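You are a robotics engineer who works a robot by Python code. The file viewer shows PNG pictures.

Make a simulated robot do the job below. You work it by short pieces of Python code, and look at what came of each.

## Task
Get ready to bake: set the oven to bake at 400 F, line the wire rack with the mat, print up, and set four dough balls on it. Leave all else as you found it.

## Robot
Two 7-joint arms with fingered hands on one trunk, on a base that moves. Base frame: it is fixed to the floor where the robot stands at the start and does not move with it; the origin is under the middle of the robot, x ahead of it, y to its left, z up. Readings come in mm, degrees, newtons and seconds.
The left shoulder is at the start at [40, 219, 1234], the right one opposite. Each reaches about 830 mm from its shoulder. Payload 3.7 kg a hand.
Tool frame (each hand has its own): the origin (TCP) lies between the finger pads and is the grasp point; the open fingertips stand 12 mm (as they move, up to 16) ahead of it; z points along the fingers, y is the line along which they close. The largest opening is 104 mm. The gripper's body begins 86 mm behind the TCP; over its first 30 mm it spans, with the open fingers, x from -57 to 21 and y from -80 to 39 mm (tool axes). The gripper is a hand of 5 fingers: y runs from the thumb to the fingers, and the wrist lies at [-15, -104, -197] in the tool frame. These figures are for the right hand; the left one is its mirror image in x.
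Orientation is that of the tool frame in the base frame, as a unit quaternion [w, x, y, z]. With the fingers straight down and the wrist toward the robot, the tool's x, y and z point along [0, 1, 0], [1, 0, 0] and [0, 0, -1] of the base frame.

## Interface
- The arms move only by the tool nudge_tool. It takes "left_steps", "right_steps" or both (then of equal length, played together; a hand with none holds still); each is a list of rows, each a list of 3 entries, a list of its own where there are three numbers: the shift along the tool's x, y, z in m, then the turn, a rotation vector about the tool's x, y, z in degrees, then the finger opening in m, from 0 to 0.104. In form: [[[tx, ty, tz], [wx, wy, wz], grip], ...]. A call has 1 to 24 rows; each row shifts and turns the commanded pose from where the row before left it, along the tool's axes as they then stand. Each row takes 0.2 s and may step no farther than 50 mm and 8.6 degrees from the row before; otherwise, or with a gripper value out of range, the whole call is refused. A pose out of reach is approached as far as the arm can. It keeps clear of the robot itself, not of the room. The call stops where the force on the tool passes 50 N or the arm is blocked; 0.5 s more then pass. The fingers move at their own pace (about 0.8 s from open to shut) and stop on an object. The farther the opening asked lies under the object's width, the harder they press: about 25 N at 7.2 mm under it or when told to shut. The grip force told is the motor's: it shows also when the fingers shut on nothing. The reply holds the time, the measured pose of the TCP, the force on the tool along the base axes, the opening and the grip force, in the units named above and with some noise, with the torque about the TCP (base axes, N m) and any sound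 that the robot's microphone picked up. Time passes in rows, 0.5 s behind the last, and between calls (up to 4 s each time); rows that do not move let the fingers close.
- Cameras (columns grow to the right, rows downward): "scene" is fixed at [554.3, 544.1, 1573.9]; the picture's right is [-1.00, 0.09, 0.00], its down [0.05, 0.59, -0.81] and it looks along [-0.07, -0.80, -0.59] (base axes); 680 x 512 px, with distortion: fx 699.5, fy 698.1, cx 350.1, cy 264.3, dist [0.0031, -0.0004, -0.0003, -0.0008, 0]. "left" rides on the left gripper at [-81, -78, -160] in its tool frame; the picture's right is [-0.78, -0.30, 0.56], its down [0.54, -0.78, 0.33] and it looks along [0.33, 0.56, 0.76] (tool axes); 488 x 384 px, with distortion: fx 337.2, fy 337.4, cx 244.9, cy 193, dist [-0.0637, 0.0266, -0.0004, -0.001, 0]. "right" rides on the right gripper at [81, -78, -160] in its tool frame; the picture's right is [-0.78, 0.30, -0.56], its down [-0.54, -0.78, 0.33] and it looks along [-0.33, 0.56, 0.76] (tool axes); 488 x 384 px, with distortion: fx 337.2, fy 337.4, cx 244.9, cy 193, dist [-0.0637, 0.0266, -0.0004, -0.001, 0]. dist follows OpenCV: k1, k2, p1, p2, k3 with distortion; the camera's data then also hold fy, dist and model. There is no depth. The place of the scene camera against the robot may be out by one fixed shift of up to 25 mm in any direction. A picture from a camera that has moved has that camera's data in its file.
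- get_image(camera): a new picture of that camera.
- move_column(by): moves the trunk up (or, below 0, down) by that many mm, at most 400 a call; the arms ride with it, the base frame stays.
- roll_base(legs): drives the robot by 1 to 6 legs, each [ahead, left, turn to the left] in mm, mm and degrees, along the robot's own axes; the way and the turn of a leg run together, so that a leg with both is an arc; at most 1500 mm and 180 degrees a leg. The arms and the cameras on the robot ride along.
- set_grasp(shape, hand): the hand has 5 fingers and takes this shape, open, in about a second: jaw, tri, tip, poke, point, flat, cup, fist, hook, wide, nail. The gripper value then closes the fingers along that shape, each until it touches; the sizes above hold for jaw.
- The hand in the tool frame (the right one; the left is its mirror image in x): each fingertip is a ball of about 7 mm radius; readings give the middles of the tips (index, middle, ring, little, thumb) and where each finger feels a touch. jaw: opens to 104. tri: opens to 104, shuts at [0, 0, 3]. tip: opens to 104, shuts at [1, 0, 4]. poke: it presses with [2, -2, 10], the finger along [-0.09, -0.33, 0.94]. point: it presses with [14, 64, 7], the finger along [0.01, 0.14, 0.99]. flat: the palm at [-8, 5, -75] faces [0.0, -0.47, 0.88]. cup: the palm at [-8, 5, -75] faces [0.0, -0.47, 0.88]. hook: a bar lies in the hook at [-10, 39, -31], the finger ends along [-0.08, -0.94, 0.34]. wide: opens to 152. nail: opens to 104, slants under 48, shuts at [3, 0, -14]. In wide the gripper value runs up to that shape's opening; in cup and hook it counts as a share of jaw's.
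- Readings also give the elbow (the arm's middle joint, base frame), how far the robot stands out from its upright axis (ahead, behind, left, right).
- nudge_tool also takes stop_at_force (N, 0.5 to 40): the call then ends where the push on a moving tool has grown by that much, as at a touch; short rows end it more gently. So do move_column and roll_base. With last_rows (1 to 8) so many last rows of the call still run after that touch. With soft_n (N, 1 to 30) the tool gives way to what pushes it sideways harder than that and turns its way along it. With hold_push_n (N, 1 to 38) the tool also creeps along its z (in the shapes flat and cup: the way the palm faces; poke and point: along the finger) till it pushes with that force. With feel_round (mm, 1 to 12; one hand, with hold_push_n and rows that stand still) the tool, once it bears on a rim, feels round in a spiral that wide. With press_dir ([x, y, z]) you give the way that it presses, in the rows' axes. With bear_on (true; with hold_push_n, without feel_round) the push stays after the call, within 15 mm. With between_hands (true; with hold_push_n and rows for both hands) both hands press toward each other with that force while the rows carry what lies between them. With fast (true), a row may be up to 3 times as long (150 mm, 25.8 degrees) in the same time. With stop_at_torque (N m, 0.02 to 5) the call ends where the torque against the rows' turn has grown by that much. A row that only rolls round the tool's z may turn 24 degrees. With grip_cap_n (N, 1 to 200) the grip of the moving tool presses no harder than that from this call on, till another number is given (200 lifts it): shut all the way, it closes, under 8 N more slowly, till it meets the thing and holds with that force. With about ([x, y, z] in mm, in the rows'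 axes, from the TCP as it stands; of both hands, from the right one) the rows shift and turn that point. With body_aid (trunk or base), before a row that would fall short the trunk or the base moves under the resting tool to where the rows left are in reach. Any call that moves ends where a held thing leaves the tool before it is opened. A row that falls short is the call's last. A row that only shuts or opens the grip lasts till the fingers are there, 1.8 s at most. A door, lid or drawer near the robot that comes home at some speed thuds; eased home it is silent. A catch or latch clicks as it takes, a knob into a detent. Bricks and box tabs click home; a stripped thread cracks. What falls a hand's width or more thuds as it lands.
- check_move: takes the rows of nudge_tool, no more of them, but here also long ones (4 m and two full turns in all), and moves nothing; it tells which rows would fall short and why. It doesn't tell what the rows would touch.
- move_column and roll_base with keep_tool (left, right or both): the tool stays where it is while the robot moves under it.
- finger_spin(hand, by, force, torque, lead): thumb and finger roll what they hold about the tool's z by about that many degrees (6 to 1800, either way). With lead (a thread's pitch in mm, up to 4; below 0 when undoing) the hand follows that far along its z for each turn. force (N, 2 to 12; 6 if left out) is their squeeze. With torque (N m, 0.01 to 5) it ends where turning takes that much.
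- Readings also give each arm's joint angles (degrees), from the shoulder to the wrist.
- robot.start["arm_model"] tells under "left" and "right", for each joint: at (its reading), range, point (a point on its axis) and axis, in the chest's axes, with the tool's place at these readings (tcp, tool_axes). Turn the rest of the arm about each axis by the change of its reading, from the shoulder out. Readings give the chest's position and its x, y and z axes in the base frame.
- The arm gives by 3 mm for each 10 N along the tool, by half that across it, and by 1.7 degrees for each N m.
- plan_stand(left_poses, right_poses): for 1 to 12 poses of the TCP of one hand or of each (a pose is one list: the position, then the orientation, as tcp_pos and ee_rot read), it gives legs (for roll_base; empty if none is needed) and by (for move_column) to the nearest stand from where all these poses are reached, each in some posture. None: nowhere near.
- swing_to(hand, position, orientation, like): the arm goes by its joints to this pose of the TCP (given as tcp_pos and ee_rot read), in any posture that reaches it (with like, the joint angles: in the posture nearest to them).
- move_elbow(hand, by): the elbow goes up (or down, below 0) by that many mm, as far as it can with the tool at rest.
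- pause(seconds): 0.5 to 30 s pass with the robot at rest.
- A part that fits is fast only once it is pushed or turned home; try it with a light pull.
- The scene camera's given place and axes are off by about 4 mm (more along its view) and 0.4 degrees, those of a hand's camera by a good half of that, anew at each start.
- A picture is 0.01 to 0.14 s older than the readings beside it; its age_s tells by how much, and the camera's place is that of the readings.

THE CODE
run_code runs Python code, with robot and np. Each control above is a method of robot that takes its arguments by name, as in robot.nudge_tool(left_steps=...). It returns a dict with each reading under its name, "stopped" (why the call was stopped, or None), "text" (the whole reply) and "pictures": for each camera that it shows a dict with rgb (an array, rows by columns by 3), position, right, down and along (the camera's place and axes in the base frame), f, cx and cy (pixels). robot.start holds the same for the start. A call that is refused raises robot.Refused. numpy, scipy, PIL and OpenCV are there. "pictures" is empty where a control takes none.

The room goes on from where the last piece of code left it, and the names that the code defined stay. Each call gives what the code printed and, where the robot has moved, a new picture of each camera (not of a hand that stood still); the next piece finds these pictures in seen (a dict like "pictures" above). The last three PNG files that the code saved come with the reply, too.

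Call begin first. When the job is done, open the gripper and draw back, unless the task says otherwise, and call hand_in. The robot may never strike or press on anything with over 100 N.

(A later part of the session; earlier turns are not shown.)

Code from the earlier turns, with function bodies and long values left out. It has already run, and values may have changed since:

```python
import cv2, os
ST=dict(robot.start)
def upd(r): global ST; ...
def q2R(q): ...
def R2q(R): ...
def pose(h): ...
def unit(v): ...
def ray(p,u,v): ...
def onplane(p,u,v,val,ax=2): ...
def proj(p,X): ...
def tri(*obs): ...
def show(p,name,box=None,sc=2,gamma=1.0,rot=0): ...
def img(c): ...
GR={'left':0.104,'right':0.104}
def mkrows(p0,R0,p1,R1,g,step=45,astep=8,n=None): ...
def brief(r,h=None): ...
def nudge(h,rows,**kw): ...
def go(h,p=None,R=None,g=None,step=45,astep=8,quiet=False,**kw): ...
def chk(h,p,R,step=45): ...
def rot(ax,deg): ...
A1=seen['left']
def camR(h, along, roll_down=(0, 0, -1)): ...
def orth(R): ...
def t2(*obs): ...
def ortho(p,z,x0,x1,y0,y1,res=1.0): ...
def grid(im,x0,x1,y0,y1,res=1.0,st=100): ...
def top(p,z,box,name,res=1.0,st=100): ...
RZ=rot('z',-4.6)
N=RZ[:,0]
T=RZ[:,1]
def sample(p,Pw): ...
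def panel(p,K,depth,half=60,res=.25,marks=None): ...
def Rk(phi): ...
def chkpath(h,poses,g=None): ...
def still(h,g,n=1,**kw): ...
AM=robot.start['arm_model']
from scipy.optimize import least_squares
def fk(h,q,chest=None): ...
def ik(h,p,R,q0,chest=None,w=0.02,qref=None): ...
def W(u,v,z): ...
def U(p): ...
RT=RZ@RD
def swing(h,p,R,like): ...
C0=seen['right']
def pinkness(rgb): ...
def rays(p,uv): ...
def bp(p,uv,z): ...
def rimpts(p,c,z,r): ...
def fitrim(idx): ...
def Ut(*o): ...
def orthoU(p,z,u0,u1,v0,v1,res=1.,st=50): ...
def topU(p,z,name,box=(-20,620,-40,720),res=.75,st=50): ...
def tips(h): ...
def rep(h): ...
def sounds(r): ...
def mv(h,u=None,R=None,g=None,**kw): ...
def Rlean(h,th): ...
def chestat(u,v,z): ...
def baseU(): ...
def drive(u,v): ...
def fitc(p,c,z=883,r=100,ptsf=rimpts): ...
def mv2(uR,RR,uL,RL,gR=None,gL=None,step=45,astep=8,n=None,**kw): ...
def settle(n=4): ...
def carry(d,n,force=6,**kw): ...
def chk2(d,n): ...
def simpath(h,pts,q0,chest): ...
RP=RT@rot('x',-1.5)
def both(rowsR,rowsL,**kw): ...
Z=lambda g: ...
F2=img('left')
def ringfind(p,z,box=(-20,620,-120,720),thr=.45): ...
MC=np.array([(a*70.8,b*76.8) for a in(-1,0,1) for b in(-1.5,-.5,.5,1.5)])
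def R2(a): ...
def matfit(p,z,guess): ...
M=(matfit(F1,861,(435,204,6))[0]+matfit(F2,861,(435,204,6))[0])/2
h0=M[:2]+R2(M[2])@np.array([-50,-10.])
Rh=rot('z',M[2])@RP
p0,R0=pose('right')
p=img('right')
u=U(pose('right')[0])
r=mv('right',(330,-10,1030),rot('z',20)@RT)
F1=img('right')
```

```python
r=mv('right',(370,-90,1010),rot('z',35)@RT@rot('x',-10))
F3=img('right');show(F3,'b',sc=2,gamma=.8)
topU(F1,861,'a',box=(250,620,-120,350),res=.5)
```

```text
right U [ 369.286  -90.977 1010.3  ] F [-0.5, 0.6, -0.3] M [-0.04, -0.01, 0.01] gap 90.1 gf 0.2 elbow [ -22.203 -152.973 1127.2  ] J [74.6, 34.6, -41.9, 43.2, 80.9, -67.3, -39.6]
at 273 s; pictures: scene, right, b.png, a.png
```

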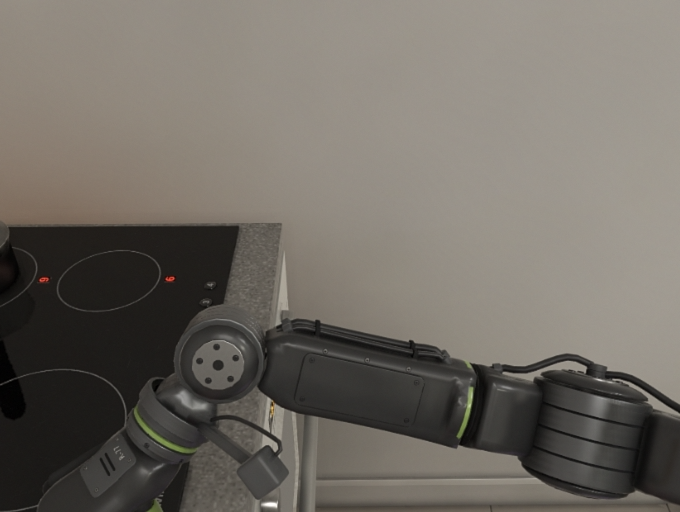

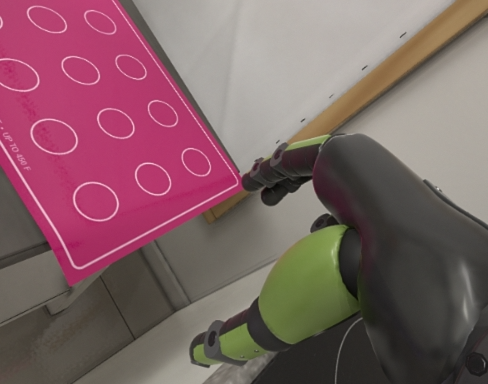

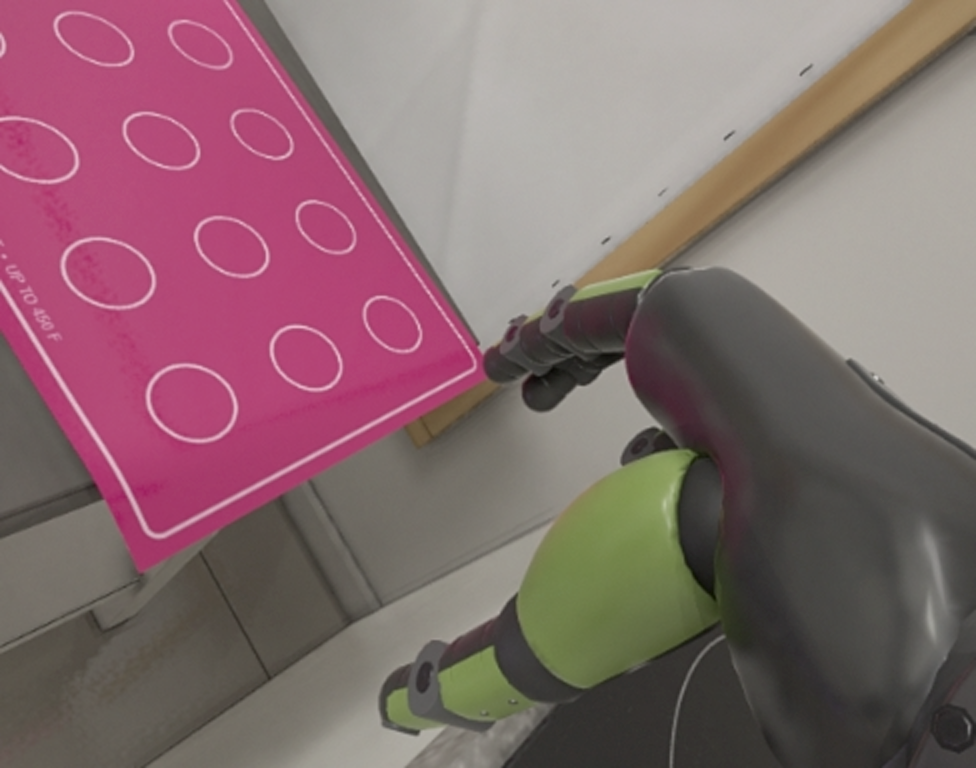

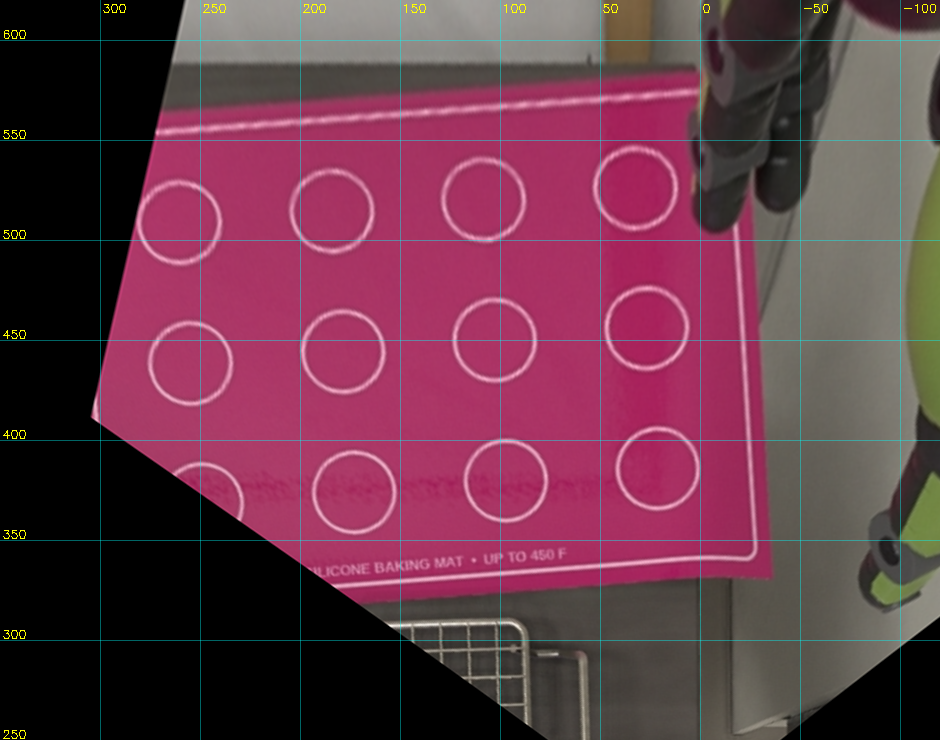

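```python
print('corner',Ut((F1,331,611),(F3,141,573)),'edge mid',U(onplane(F3,165,232,856)))
def Rg(al,yaw=0):
    a=np.radians(al);z=np.array([0,np.cos(a),-np.sin(a)]);y=np.array([0,-np.sin(a),-np.cos(a)])
    return rot('z',yaw)@RZ@np.stack([np.cross(y,z),y,z],1)
def chest2(u,v,z,hd): return (W(u,v,z),RZ@rot('z',hd))
path=[((458,-70,870),Rg(25,4)),((458,-18,857),Rg(25,4)),((456,30,950),Rg(45,4)),((450,150,1100),Rg(65,4)),((440,270,1240),Rg(75,4)),((165,420,1240),Rg(75,1.5)),((165,300,1150),Rg(65,1.5)),((165,170,1000),Rg(50,1.5)),((165,105,905),Rg(40,1.5))]
rng=np.random.default_rng(0)
ch=chest2(-262,100,1200,35);sols=[]
rg=np.array(AM['right']['range'])
for k in range(25):
    q,e=ik('right',W(*path[1][0]),path[1][1],rng.uniform(rg[:,0],rg[:,1])*.7+np.array([20,10,-10,10,0,0,0]),ch,w=.002)
    if e<1: sols.append(q);print(q.round(0),U(fk('right',q,ch)[2][3]).round(0))
```

```text
corner (array([337.24 , -39.474, 843.752]), [0.9, 0.9]) edge mid [437.586 -32.515 856.   ]
[  85.   56. -136.   37.  -16.   63. -105.] [ 192. -160. 1170.]
[  47.   35.   32.   37. -155.   99. -102.] [ 164.  -99. 1040.]
[ 75.  26. 108.  37. -67. -89.  52.] [ 200.  -32. 1122.]
[ 48.  55. -37.  37.  92. -81.  90.] [ 164. -176. 1086.]
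[  45.   51.  -21.   37. -101.   85.  -91.] [ 161. -165. 1070.]
[  44.   49.  -13.   37. -108.   88.  -91.] [ 160. -159. 1063.]
[ 52.  57. -50.  37. -78.  78. -91.] [ 167. -180. 1099.]
[ 61.  60. -74.  37. -61.  72. -93.] [ 173. -183. 1121.]
[ 69.  60. -94.  37. -48.  69. -96.] [ 179. -180. 1138.]
[ 44.  41.  13.  37.  45. -95.  84.] [ 160. -127. 1044.]
[ 60.  60. -72.  37. -63.  73. -93.] [ 173. -183. 1119.]
[  81.   58. -124.   37.  -25.   64. -102.] [ 188. -168. 1162.]
[  45.   52.  -23.   37. -100.   85.  -91.] [ 161. -167. 1072.]
[  64.   25.   81.   37.  144.   98. -121.] [ 187.  -37. 1081.]
[  79.   28.  119.   37.  100.   85. -129.] [ 204.  -36. 1139.]
[ 45.  39.  19.  37.  39. -97.  82.] [ 161. -118. 1042.]
[ 53.  58. -52.  37. -77.  77. -91.] [ 168. -181. 1101.]
[ 64.  60. -81.  37. 123. -71.  86.] [ 175. -182. 1127.]
[ 51.  57. -46.  37. -81.  78. -91.] [ 166. -179. 1095.]
[  45.   51.  -20.   37. -102.   86.  -91.] [ 161. -165. 1069.]
[ 64.  25.  82.  37. -37. -97.  59.] [ 188.  -37. 1083.]
[ 43.  43.   7.  37.  52. -94.  85.] [ 160. -135. 1047.]
[ 68.  25.  91.  37. -47. -95.  56.] [ 192.  -32. 1095.]
at 273 s; pictures: none, as the robot has not moved
```

```python
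for o in simpath('right',path,[48,55,-37,37,92,-81,90],ch): print(*o)
r=mv2((220,-50,1050),RT,(220,470,1100),RT)
x,y,hd=ST['robot x, y, heading'];d=rot('z',-hd)@(W(-266,100,0)-np.array([x,y,0]))
r=upd(robot.roll_base(legs=[[0,float(d[1]),0],[float(d[0]),0,0],[0,0,35]]));sounds(r);print(baseU(),ST['robot x, y, heading']);rep('left');rep('right')
```

```text
(458, -70, 870) 0.0 [ 50.  58. -36.  31.  93. -85.  83.] [ 164. -187. 1099.]
(458, -18, 857) 0.0 [ 48.  55. -37.  37.  92. -81.  90.] [ 164. -175. 1086.]
(456, 30, 950) 0.0 [ 62.  55. -45.  57.  73. -96. 116.] [ 183. -162. 1126.]
(450, 150, 1100) 0.0 [  97.   29.  -74.   34.   67. -113.  122.] [ 204.   -3. 1245.]
(440, 270, 1240) 53.8 [ 113.    3.  -90.    8.   71. -110.  117.] [ 131.  115. 1325.]
(165, 420, 1240) 25.5 [ 131.  -19. -145.   29.  154. -113.  154.] [  22.  172. 1382.]
(165, 300, 1150) 0.0 [ 146.    4. -145.   84.  153.  -81.  161.] [  54.   46. 1456.]
(165, 170, 1000) 21.3 [ 136.   45. -145.  120.  117.  -58.  170.] [ 158. -136. 1358.]
(165, 105, 905) 0.1 [ 10.  64. -19. 132.  68. -89. 170.] [  91. -262. 1061.]
right U [ 220.115  -48.704 1050.6  ] F [0.7, 0.2, 0.5] M [-0.03, 0.0, -0.01] gap 90.1 gf 0.0 elbow [ -88.934 -232.582 1119.2  ] J [69.3, 52.7, -48.5, 103.0, 57.4, -88.3, 38.3]
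left U [ 219.252  472.004 1100.4  ] F [0.1, 0.4, 0.2] M [0.0, 0.02, 0.01] gap 49.3 gf 0.0 elbow [ -86.153  691.719 1234.4  ] J [104.6, 53.2, -87.6, 101.8, 73.3, -77.5, 50.4]
[-274.285   98.52     0.   ] [106.5, 470.2, 30.5]
left U [  38.934  608.382 1100.1  ] F [0.3, -1.1, -0.7] M [0.02, 0.02, 0.0] gap 49.3 gf 0.0 elbow [-341.641  613.978 1234.5  ] J [104.6, 53.3, -87.6, 101.8, 73.3, -77.5, 50.4]
right U [ 337.829  182.782 1051.   ] F [0.0, 0.0, 0.5] M [-0.02, 0.02, 0.01] gap 90.1 gf 0.0 elbow [ 187.606 -143.416 1120.8  ] J [69.3, 52.7, -48.5, 103.0, 57.4, -88.3, 38.2]
at 279 s; pictures: scene, right, left
```

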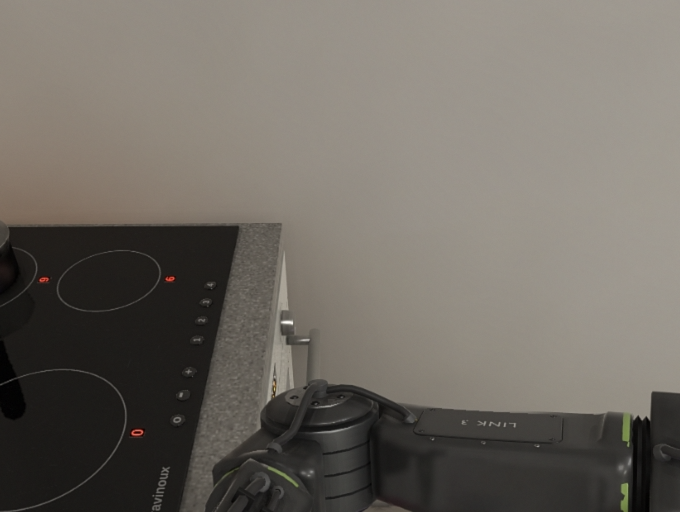

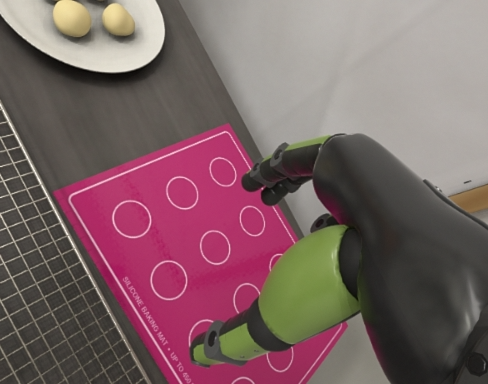

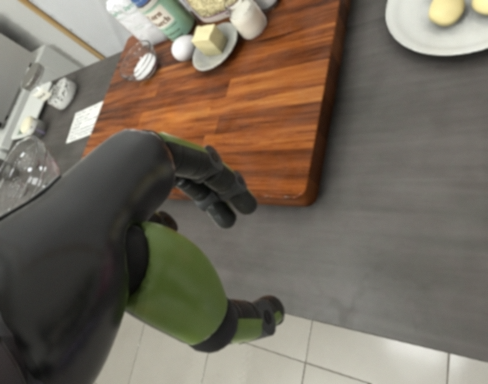

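```python
def dense(pts,n=4):
    out=[]
    for (a,al,ya),(b,bl,yb) in zip(pts[:-1],pts[1:]):
        for t in np.linspace(0,1,n,endpoint=False): out.append((tuple((np.array(a)*(1-t)+np.array(b)*t).round(0).tolist()),Rg(al*(1-t)+bl*t,ya*(1-t)+yb*t)))
    out.append((pts[-1][0],Rg(*pts[-1][1:])));return out
bu=baseU();ch=chest2(bu[0]+3,bu[1]+3,1233,35)
for al in(15,25):
  pts=[((458,-18,857),20,4),((456,30,950),25,4),((450,90,1100),al,4),((445,110,1240),al,4),((165,410,1240),al,1.5),((165,300,1150),al,1.5),((165,170,1000),30,1.5),((165,105,905),35,1.5)]
  print(al)
  for o in simpath('right',dense(pts,2),[48,55,-37,37,92,-81,90],ch): print(*o)
```

```text
15
(458.0, -18.0, 857.0) 4.3 [ 58.  45. -37.   8.  91. -80.  71.] [ 176. -113. 1125.]
(457.0, 6.0, 904.0) 0.0 [ 52.  53. -38.  34.  92. -82.  89.] [ 163. -158. 1123.]
(456.0, 30.0, 950.0) 0.0 [ 54.  55. -39.  45.  90. -85. 101.] [ 164. -168. 1136.]
(453.0, 60.0, 1025.0) 0.0 [ 59.  57. -37.  51.  92. -89. 108.] [ 169. -171. 1154.]
(450.0, 90.0, 1100.0) 0.0 [ 66.  55. -36.  53.  94. -94. 114.] [ 177. -160. 1173.]
(448.0, 100.0, 1170.0) 0.0 [  77.   53.  -37.   51.   91. -101.  119.] [ 187. -144. 1205.]
(445.0, 110.0, 1240.0) 0.0 [  89.   49.  -39.   45.   88. -107.  121.] [ 195. -119. 1247.]
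(305.0, 260.0, 1240.0) 0.0 [ 77.  46. -38.  88.  91. -96. 162.] [ 196. -102. 1200.]
(165.0, 410.0, 1240.0) 0.1 [ 140.   25. -130.   97.  140.  -38.  170.] [ 116.  -39. 1451.]
(165.0, 355.0, 1195.0) 0.0 [ 143.   33. -137.  110.  135.  -30.  170.] [ 120.  -83. 1445.]
(165.0, 300.0, 1150.0) 1.2 [ 145.   41. -145.  120.  127.  -25.  170.] [ 126. -128. 1427.]
(165.0, 235.0, 1075.0) 10.9 [ 137.   54. -145.  124.  113.  -35.  170.] [ 146. -176. 1367.]
(165.0, 170.0, 1000.0) 13.2 [ 128.   67. -145.  127.   97.  -43.  170.] [ 144. -221. 1306.]
(165.0, 138.0, 952.0) 0.2 [ 15.  66. -24. 130.  71. -79. 170.] [  92. -257. 1106.]
(165, 105, 905) 0.0 [  6.  71. -25. 128.  68. -70. 167.] [  78. -280. 1123.]
25
(458.0, -18.0, 857.0) 4.3 [ 58.  45. -37.   8.  91. -80.  71.] [ 176. -113. 1125.]
(457.0, 6.0, 904.0) 0.0 [ 52.  53. -38.  34.  92. -82.  89.] [ 163. -158. 1123.]
(456.0, 30.0, 950.0) 0.0 [ 54.  55. -39.  45.  90. -85. 101.] [ 164. -168. 1136.]
(453.0, 60.0, 1025.0) 0.0 [ 62.  56. -39.  53.  88. -91. 110.] [ 172. -166. 1159.]
(450.0, 90.0, 1100.0) 0.0 [ 72.  54. -40.  54.  86. -98. 117.] [ 184. -146. 1187.]
(448.0, 100.0, 1170.0) 0.0 [  83.   50.  -42.   50.   83. -106.  120.] [ 193. -126. 1222.]
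(445.0, 110.0, 1240.0) 0.0 [  95.   45.  -44.   41.   80. -112.  120.] [ 197.  -98. 1270.]
(305.0, 260.0, 1240.0) 0.0 [  84.   41.  -42.   82.   88. -106.  162.] [ 201.  -72. 1223.]
(165.0, 410.0, 1240.0) 0.1 [ 139.   20. -128.   89.  141.  -52.  170.] [ 107.  -12. 1456.]
(165.0, 355.0, 1195.0) 0.0 [ 143.   27. -135.  104.  139.  -43.  170.] [ 111.  -58. 1456.]
(165.0, 300.0, 1150.0) 0.0 [ 146.   34. -143.  115.  133.  -36.  170.] [ 114. -100. 1448.]
(165.0, 235.0, 1075.0) 11.4 [ 138.   49. -145.  122.  117.  -38.  170.] [ 144. -157. 1385.]
(165.0, 170.0, 1000.0) 13.2 [ 128.   67. -145.  127.   97.  -43.  170.] [ 144. -221. 1306.]
(165.0, 138.0, 952.0) 0.2 [ 15.  66. -24. 130.  71. -79. 170.] [  92. -257. 1106.]
(165, 105, 905) 0.0 [  6.  71. -25. 128.  68. -70. 167.] [  78. -280. 1123.]
at 279 s; pictures: none, as the robot has not moved
```

```python
pts=[((458,-18,857),20,4),((456,30,950),25,4),((450,90,1100),20,4),((445,110,1240),20,4),((165,410,1240),25,1.5),((165,300,1150),25,1.5),((165,170,1000),30,1.5),((165,105,905),35,1.5)]
for cz in(1180,):
  ch=chest2(bu[0]+3,bu[1]+3,cz,35)
  for o in simpath('right',dense(pts,2),[48,55,-37,37,-88,81,-90],ch): print(*o)
print(U(ST['chest position']),ST['trunk travel left (down, up)'])
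```

```text
(458.0, -18.0, 857.0) 0.0 [ 53.  53. -36.  27. -87.  84. -97.] [ 165. -159. 1075.]
(457.0, 6.0, 904.0) 0.0 [ 54.  57. -37.  42. -88.  86. -84.] [ 161. -177. 1086.]
(456.0, 30.0, 950.0) 0.0 [ 59.  58. -38.  49. -91.  90. -75.] [ 167. -176. 1101.]
(453.0, 60.0, 1025.0) 0.0 [ 67.  57. -38.  52. -91.  96. -68.] [ 176. -165. 1123.]
(450.0, 90.0, 1100.0) 0.0 [ 77.  53. -38.  51. -93. 102. -62.] [ 188. -143. 1152.]
(448.0, 100.0, 1170.0) 0.0 [ 89.  49. -40.  44. -96. 109. -61.] [ 195. -117. 1194.]
(445.0, 110.0, 1240.0) 0.0 [ 104.   42.  -46.   29. -100.  113.  -64.] [ 191.  -83. 1256.]
(305.0, 260.0, 1240.0) 0.0 [ 91.  39. -43.  77. -89. 108. -18.] [ 201.  -65. 1203.]
(165.0, 410.0, 1240.0) 0.0 [ 96.  17. -51.  82. -95. 104.   8.] [ 179.   56. 1225.]
(165.0, 355.0, 1195.0) 0.0 [ 88.  28. -48.  98. -93. 103.  12.] [ 197.    1. 1183.]
(165.0, 300.0, 1150.0) 0.0 [ 79.  39. -46. 111. -91. 100.  12.] [ 200.  -61. 1147.]
(165.0, 235.0, 1075.0) 0.0 [ 66.  53. -44. 124. -91.  94.   8.] [ 181. -146. 1114.]
(165.0, 170.0, 1000.0) 0.0 [ 53.  70. -46. 131. -93.  81.  -0.] [ 139. -234. 1119.]
(165.0, 138.0, 952.0) 0.0 [ 45.  77. -50. 132. -97.  73.  -5.] [ 118. -264. 1130.]
(165, 105, 905) 0.0 [  39.   82.  -54.  132. -102.   65.   -9.] [ 101. -283. 1143.]
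[-268.058  100.927 1181.9  ] [-419.0, 53.0]
at 279 s; pictures: none, as the robot has not moved
```

```python
r=upd(robot.set_grasp(shape='jaw',hand='right'));GR['right']=.104
r=mv('right',(280,80,1150),None,g=0.036)
q,e=ik('right',W(300,60,1130),Rg(35,4),[70,55,-38,80,-91,96,-50]);print(q,e)
r=swing('right',W(300,60,1130),Rg(35,4),q);rep('right')
```

```text
right U [ 281.158   77.9   1149.8  ] F [0.5, -0.1, -0.1] M [0.01, -0.03, -0.03] gap 37.7 gf 9.3 elbow [ 161.966 -217.511 1165.5  ] J [75.6, 67.7, -36.8, 115.2, 75.4, -100.7, 37.4]
[ 70.787  70.971 -36.686  97.441 -80.965 110.414 -30.782] 0.005595198450480601
right pos [676.0, 386.2, 1129.8] q [-0.462, 0.887, -0.005, 0.0] F [-0.9, -0.3, -0.5] gap 35.4 gf 0.0 J [73.1, 71.6, -38.8, 98.0, -79.7, 110.3, -30.0]
right U [ 300.118   60.464 1129.8  ] F [-0.9, -0.3, -0.5] M [0.0, 0.02, 0.02] gap 35.4 gf 0.0 elbow [ 149.503 -237.174 1159.4  ] J [73.1, 71.6, -38.8, 98.0, -79.7, 110.3, -30.0]
at 288 s; pictures: scene, right
```

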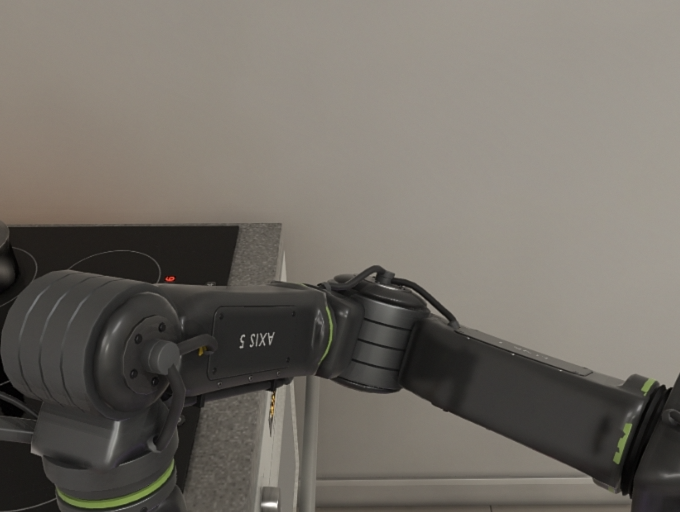

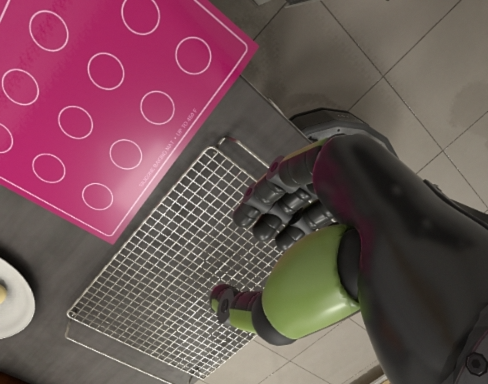

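```python
H0=seen['right']
r=mv('left',(60,330,1040),rot('z',-60)@RT@rot('x',-10))
r=mv('right',(455,-25,980),Rg(35,4))
H1=img('right');H2=img('left');show(H2,'a',sc=2);show(H1,'b',sc=2,gamma=.8);show(C0,'c',sc=2,gamma=.8)
```

```text
left U [  60.747  331.038 1038.   ] F [-0.3, -0.3, -0.4] M [-0.01, 0.02, 0.0] gap 49.3 gf 0.2 elbow [-250.789  599.518 1163.   ] J [84.2, 37.3, -77.2, 105.8, 111.2, -58.7, -31.8]
right U [456.034 -24.505 981.9  ] F [-1.0, 0.4, -0.8] M [0.03, 0.01, 0.04] gap 35.4 gf 0.2 elbow [ 166.1   -206.544 1131.4  ] J [64.5, 64.3, -44.5, 54.9, -94.5, 95.6, -72.3]
at 293 s; pictures: scene, right, left, a.png, b.png, c.png
```

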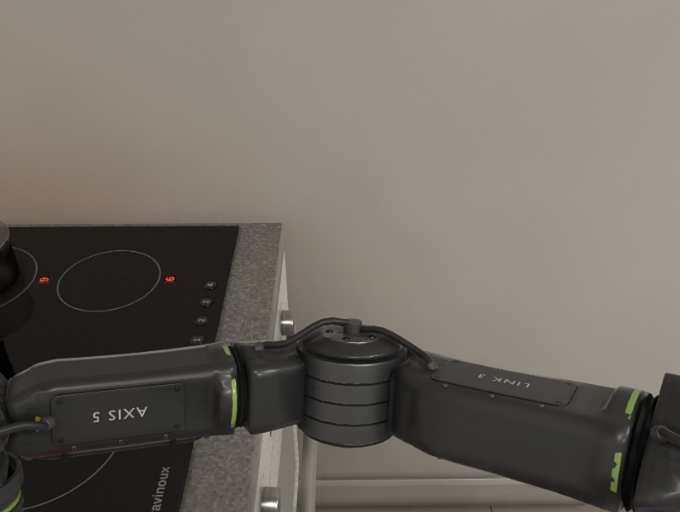

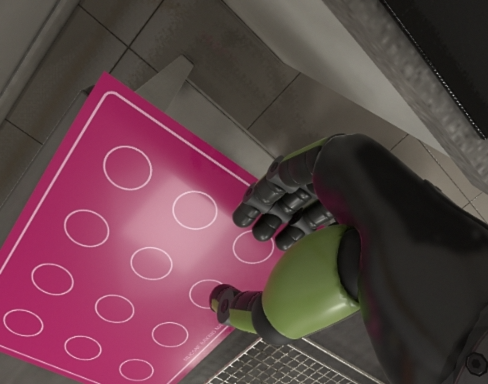

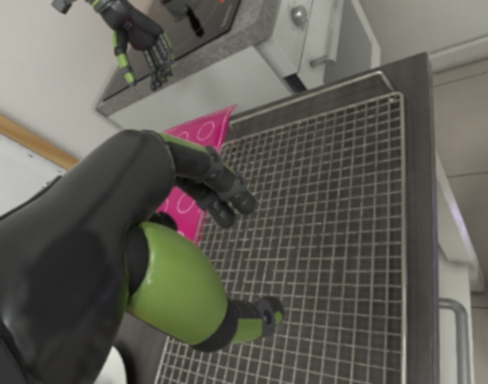

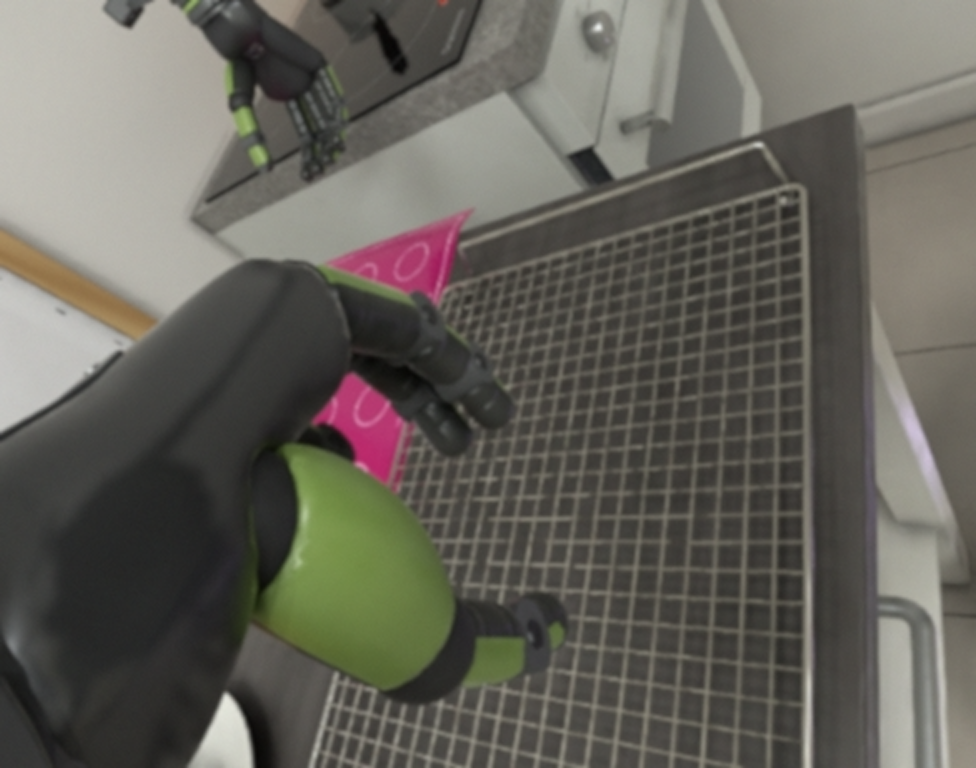

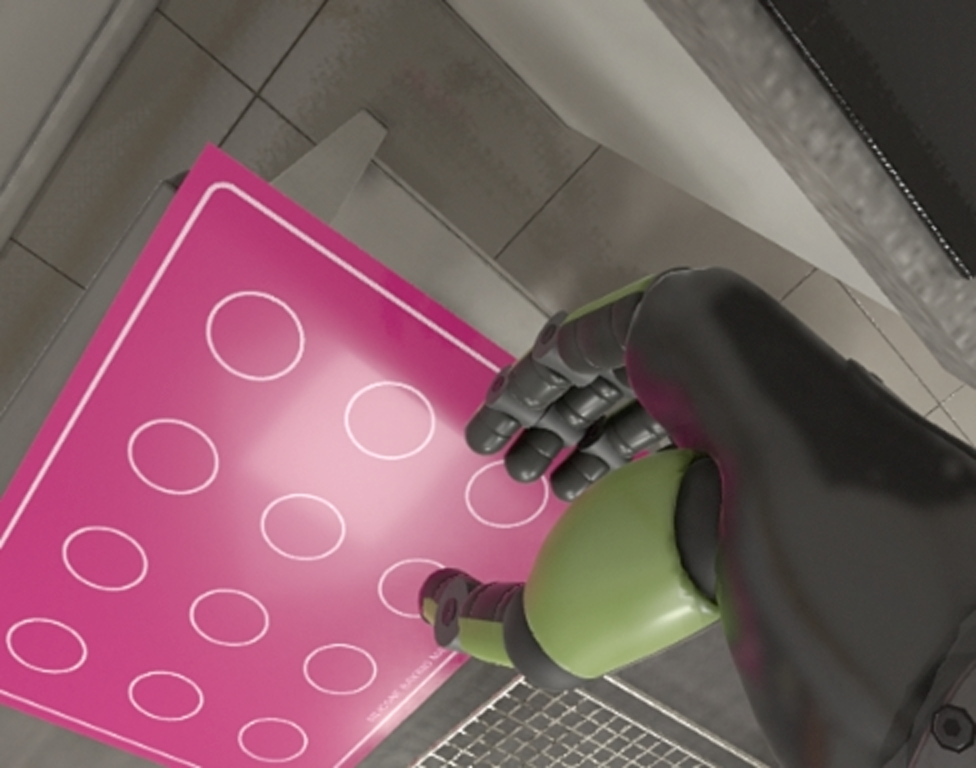

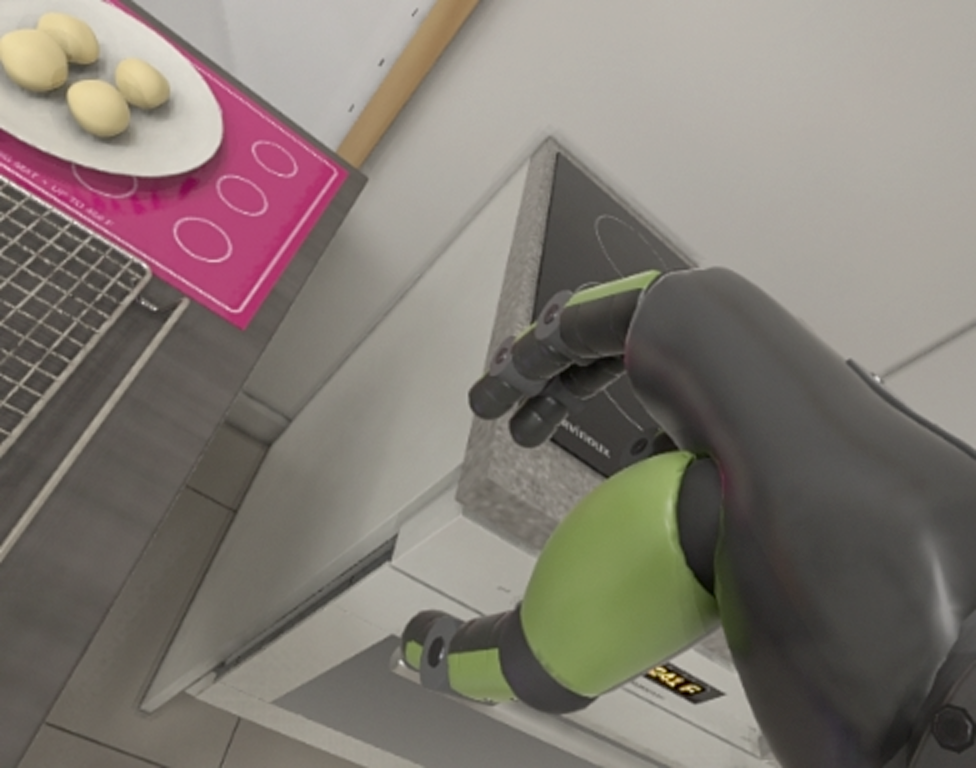

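```python
print('hob FL',Ut((H1,972,280),(C0,551,438),(H2,460,62),(A1,727,221)))
print('counter FL bottom',Ut((C0,456,497),(H2,541,72),(A1,696,345)))
for z in(900,910): print(z,U(onplane(H1,325,0,z-40)),U(onplane(H1,365,0,z)),U(onplane(H1,440,110,z)))
print(matfit(H0,861,(447,141,4)),matfit(H1,861,(447,141,4)))
print('BR',U(onplane(H1,104.5,71.5,859)),'edge',U(onplane(H1,250,174,853)),'table corner',U(onplane(H1,83,90,860)))
print(tips('right'))
```

```text
hob FL (array([ 345.335, -192.357,  915.982]), [9.1, 22.1, 9.5, 6.2])
counter FL bottom (array([ 275.271, -166.602,  875.351]), [1.1, 3.6, 2.5])
900 [ 495.638 -172.035  860.   ] [ 483.46  -180.326  900.   ] [ 385.464 -175.342  900.   ]
910 [ 497.266 -169.619  870.   ] [ 485.884 -177.146  910.   ] [ 392.057 -172.374  910.   ]
(array([446.964, 140.886,   4.257]), 10, 0.3) (array([447.962, 138.714,   4.285]), 8, 0.6)
BR [584.855 -22.931 859.   ] edge [439.767 -32.48  853.   ] table corner [589.49   -0.539 860.   ]
[[ 463.179  -34.471  959.596]
 [ 446.241  -35.93   959.207]
 [ 430.205  -40.519  960.55 ]
 [ 416.096  -53.173  965.031]
 [ 455.124   -7.188 1001.756]]
at 293 s; pictures: none, as the robot has not moved
```

```python
r=mv('right',(461,-37,915),Rg(35,4.3),step=20);settle(2)
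r=mv('right',(461,-37,862),Rg(33,4.3),step=4,stop_at_force=4);print(tips('right'))
H3=img('right');H4=img('left');show(H3,'a',sc=2,gamma=.8);show(H4,'b',box=(60,0,330,200),sc=3)
```

```text
right U [460.239 -38.112 914.5  ] F [0.3, -0.1, -0.1] M [0.01, 0.02, 0.02] gap 35.4 gf 0.0 elbow [ 162.504 -200.513 1112.9  ] J [58.5, 62.2, -45.4, 48.3, -93.5, 88.9, -78.9]
right U [461.722 -36.588 860.2  ] F [-0.2, -0.3, -0.5] M [0.0, 0.03, 0.01] gap 35.4 gf 0.0 elbow [ 161.143 -188.584 1089.4  ] J [53.6, 59.0, -44.9, 42.1, -91.2, 82.6, -84.6]
[[468.763 -45.748 837.521]
 [451.833 -47.32  837.212]
 [435.842 -52.071 838.522]
 [421.861 -64.974 842.684]
 [460.842 -19.952 880.632]]
at 299 s; pictures: scene, right, a.png, b.png
```

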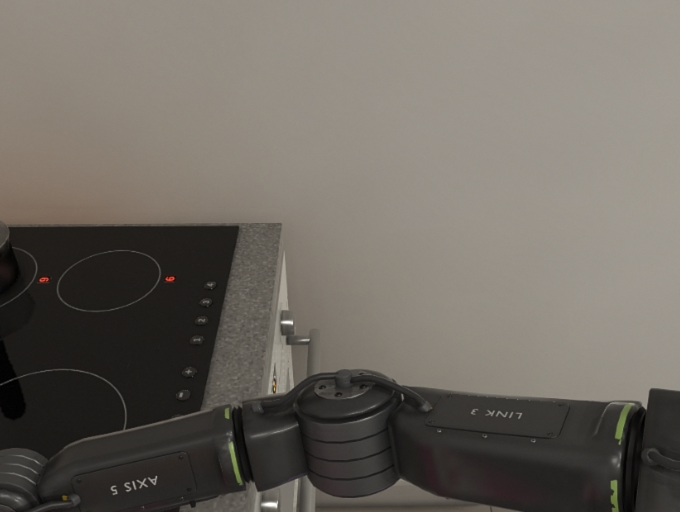

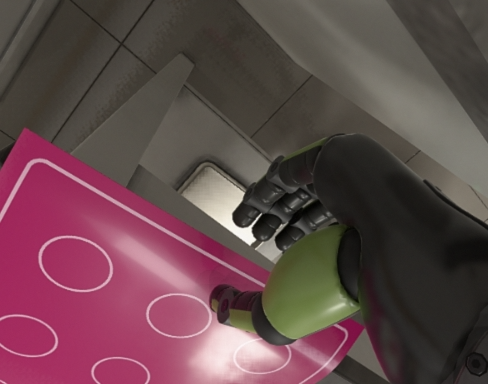

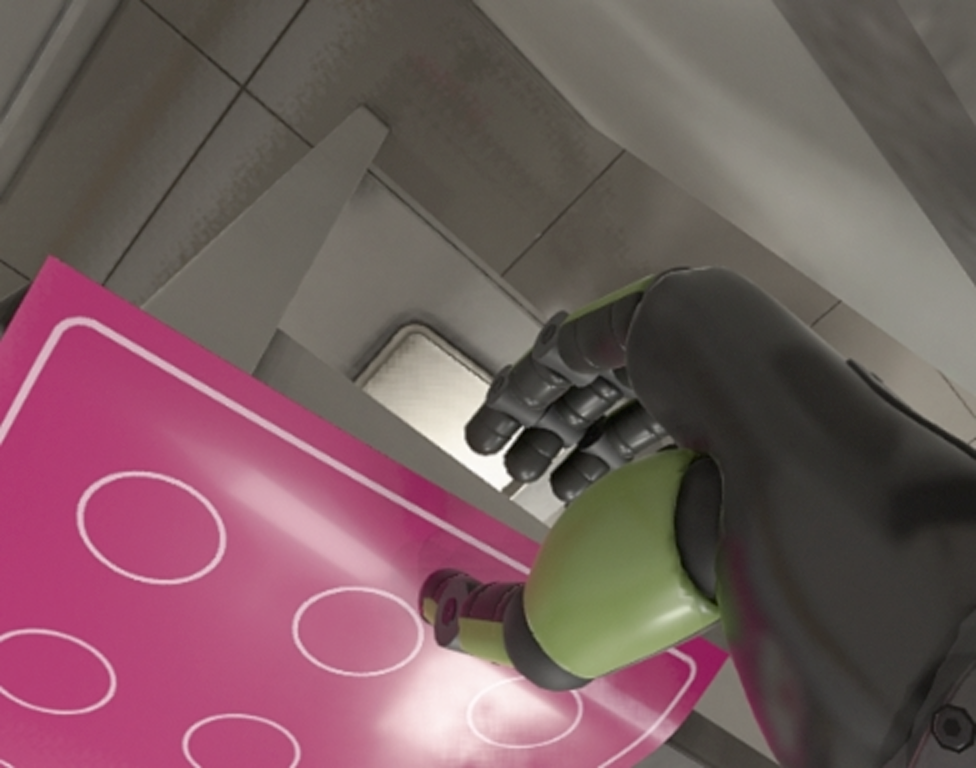

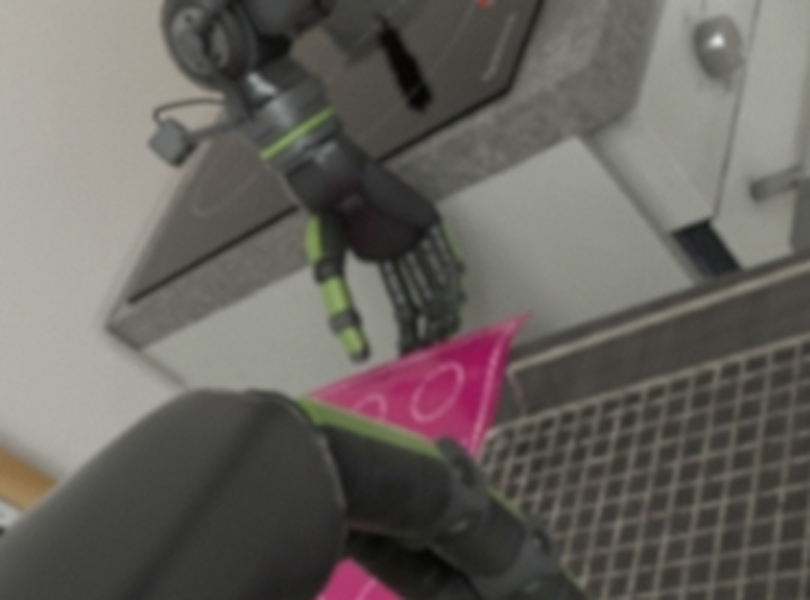

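```python
settle(2)
r=mv('right',(460,-10,862),Rg(22,4.3),step=3,astep=2,stop_at_force=3);print(tips('right'))
settle(2)
p0,R0=pose('right')
rows=mkrows(p0,R0,W(460,-16.5,864),Rg(22,4.3),0,n=6)
for k,g in zip(rows,[.029,.023,.017,.011,.005,0.]): k[2]=g
r=nudge('right',rows+[Z(0.)]*3,grip_cap_n=12);rep('right');sounds(r);print(tips('right'),ST['right_fingertips'])
H3=img('right');H4=img('left');show(H3,'a',sc=2,gamma=.8);show(H4,'b',box=(60,0,330,200),sc=3)
```

```text
right U [460.023  -9.236 862.3  ] F [1.4, -0.1, -0.2] M [-0.04, 0.0, 0.03] gap 35.4 gf 0.1 elbow [ 162.908 -175.601 1081.3  ] J [51.5, 56.2, -40.3, 36.9, -83.6, 81.8, -90.5]
[[466.79  -13.956 838.222]
 [449.857 -15.476 837.823]
 [433.882 -20.422 838.405]
 [419.949 -33.905 840.233]
 [459.391   3.261 885.504]]
right U [460.161 -15.947 862.5  ] F [0.6, -0.9, -0.2] M [-0.03, 0.01, 0.04] gap 0.0 gf 12.1 elbow [ 163.12  -176.988 1079.9  ] J [52.4, 56.2, -40.5, 35.0, -83.7, 83.0, -91.6]
[[465.561 -12.169 858.738]
 [449.216 -12.07  860.053]
 [433.613 -17.593 863.097]
 [417.883 -30.781 865.114]
 [459.787  -9.041 868.992]] [[5.7, 2.2, 4.5], [-10.6, 0.6, 5.3], [-26.6, -0.5, 0.2], [-43.3, 2.2, -11.6], [0.1, -8.6, 4.0]]
at 305 s; pictures: scene, right, a.png, b.png
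```

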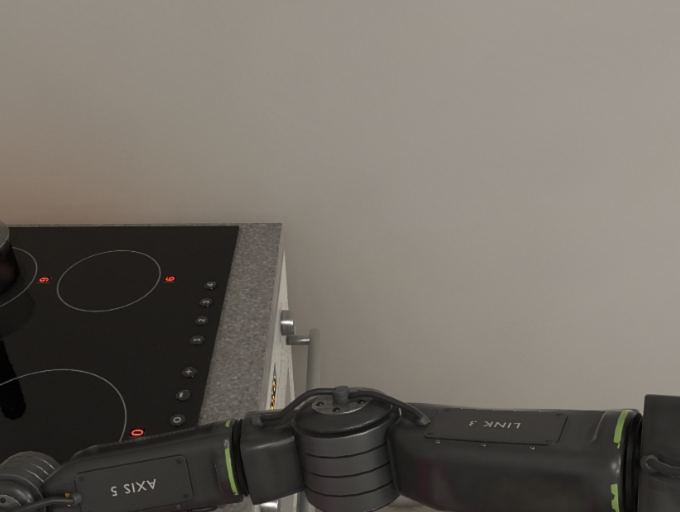

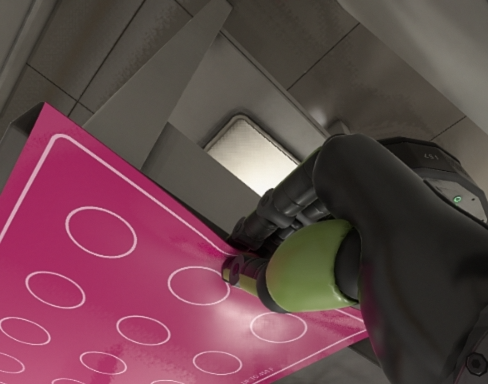

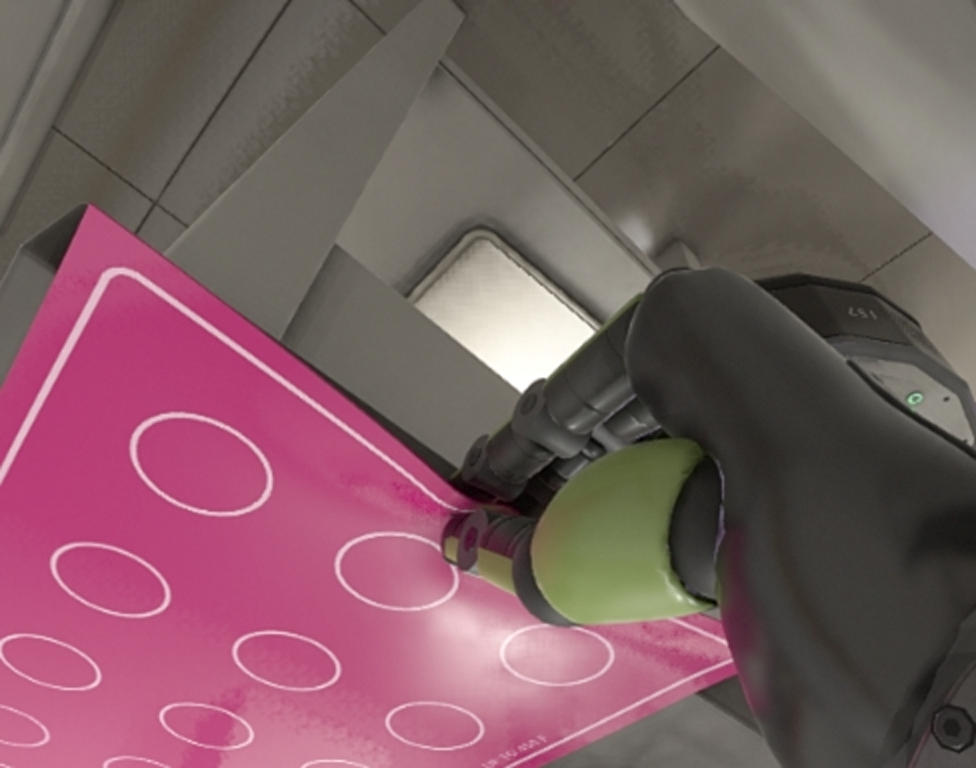

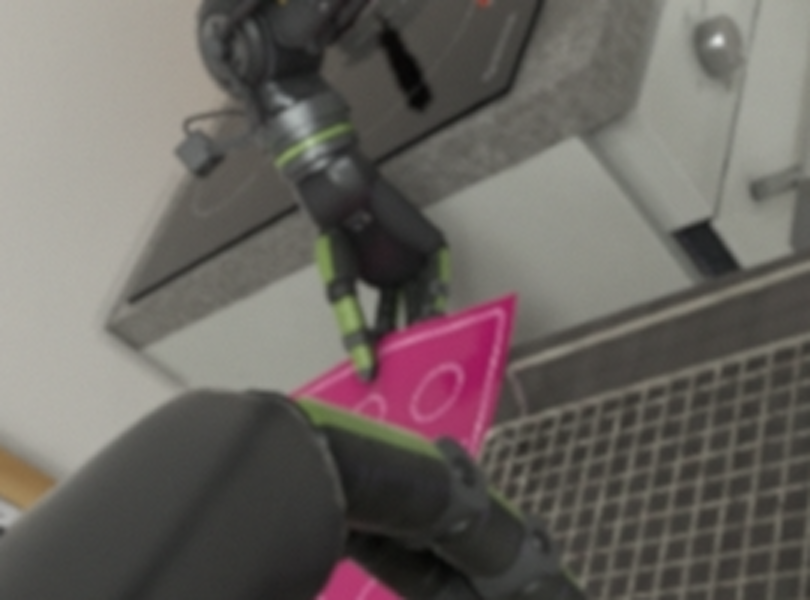

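```python
r=mv('left',(40,300,1020),rot('z',-15)@RT@rot('x',-35))
r=mv('right',(458,0,945),Rg(25,4.3),step=6)
H3=img('right');H4=img('left');show(H3,'a',sc=2,gamma=.8);show(H4,'b',sc=2);print(ST['right_fingertips'])
```

```text
left U [  41.857  300.224 1021.2  ] F [0.7, -0.3, 1.2] M [0.02, 0.01, -0.06] gap 49.3 gf 0.1 elbow [-327.622  588.119 1053.7  ] J [54.7, 45.6, -69.9, 143.5, 17.7, -52.2, 53.5]
right U [457.085  -2.651 947.9  ] F [-0.2, 0.4, -0.9] M [-0.01, 0.01, -0.04] gap 0.0 gf 11.5 elbow [ 165.028 -200.711 1111.6  ] J [57.4, 62.3, -41.6, 50.9, -86.3, 88.3, -77.3]
[[5.1, 3.4, 3.9], [-10.6, 0.6, 5.3], [-26.6, -0.5, 0.2], [-43.3, 2.2, -11.6], [-1.4, -8.1, 3.9]]
at 311 s; pictures: scene, right, left, a.png, b.png
```

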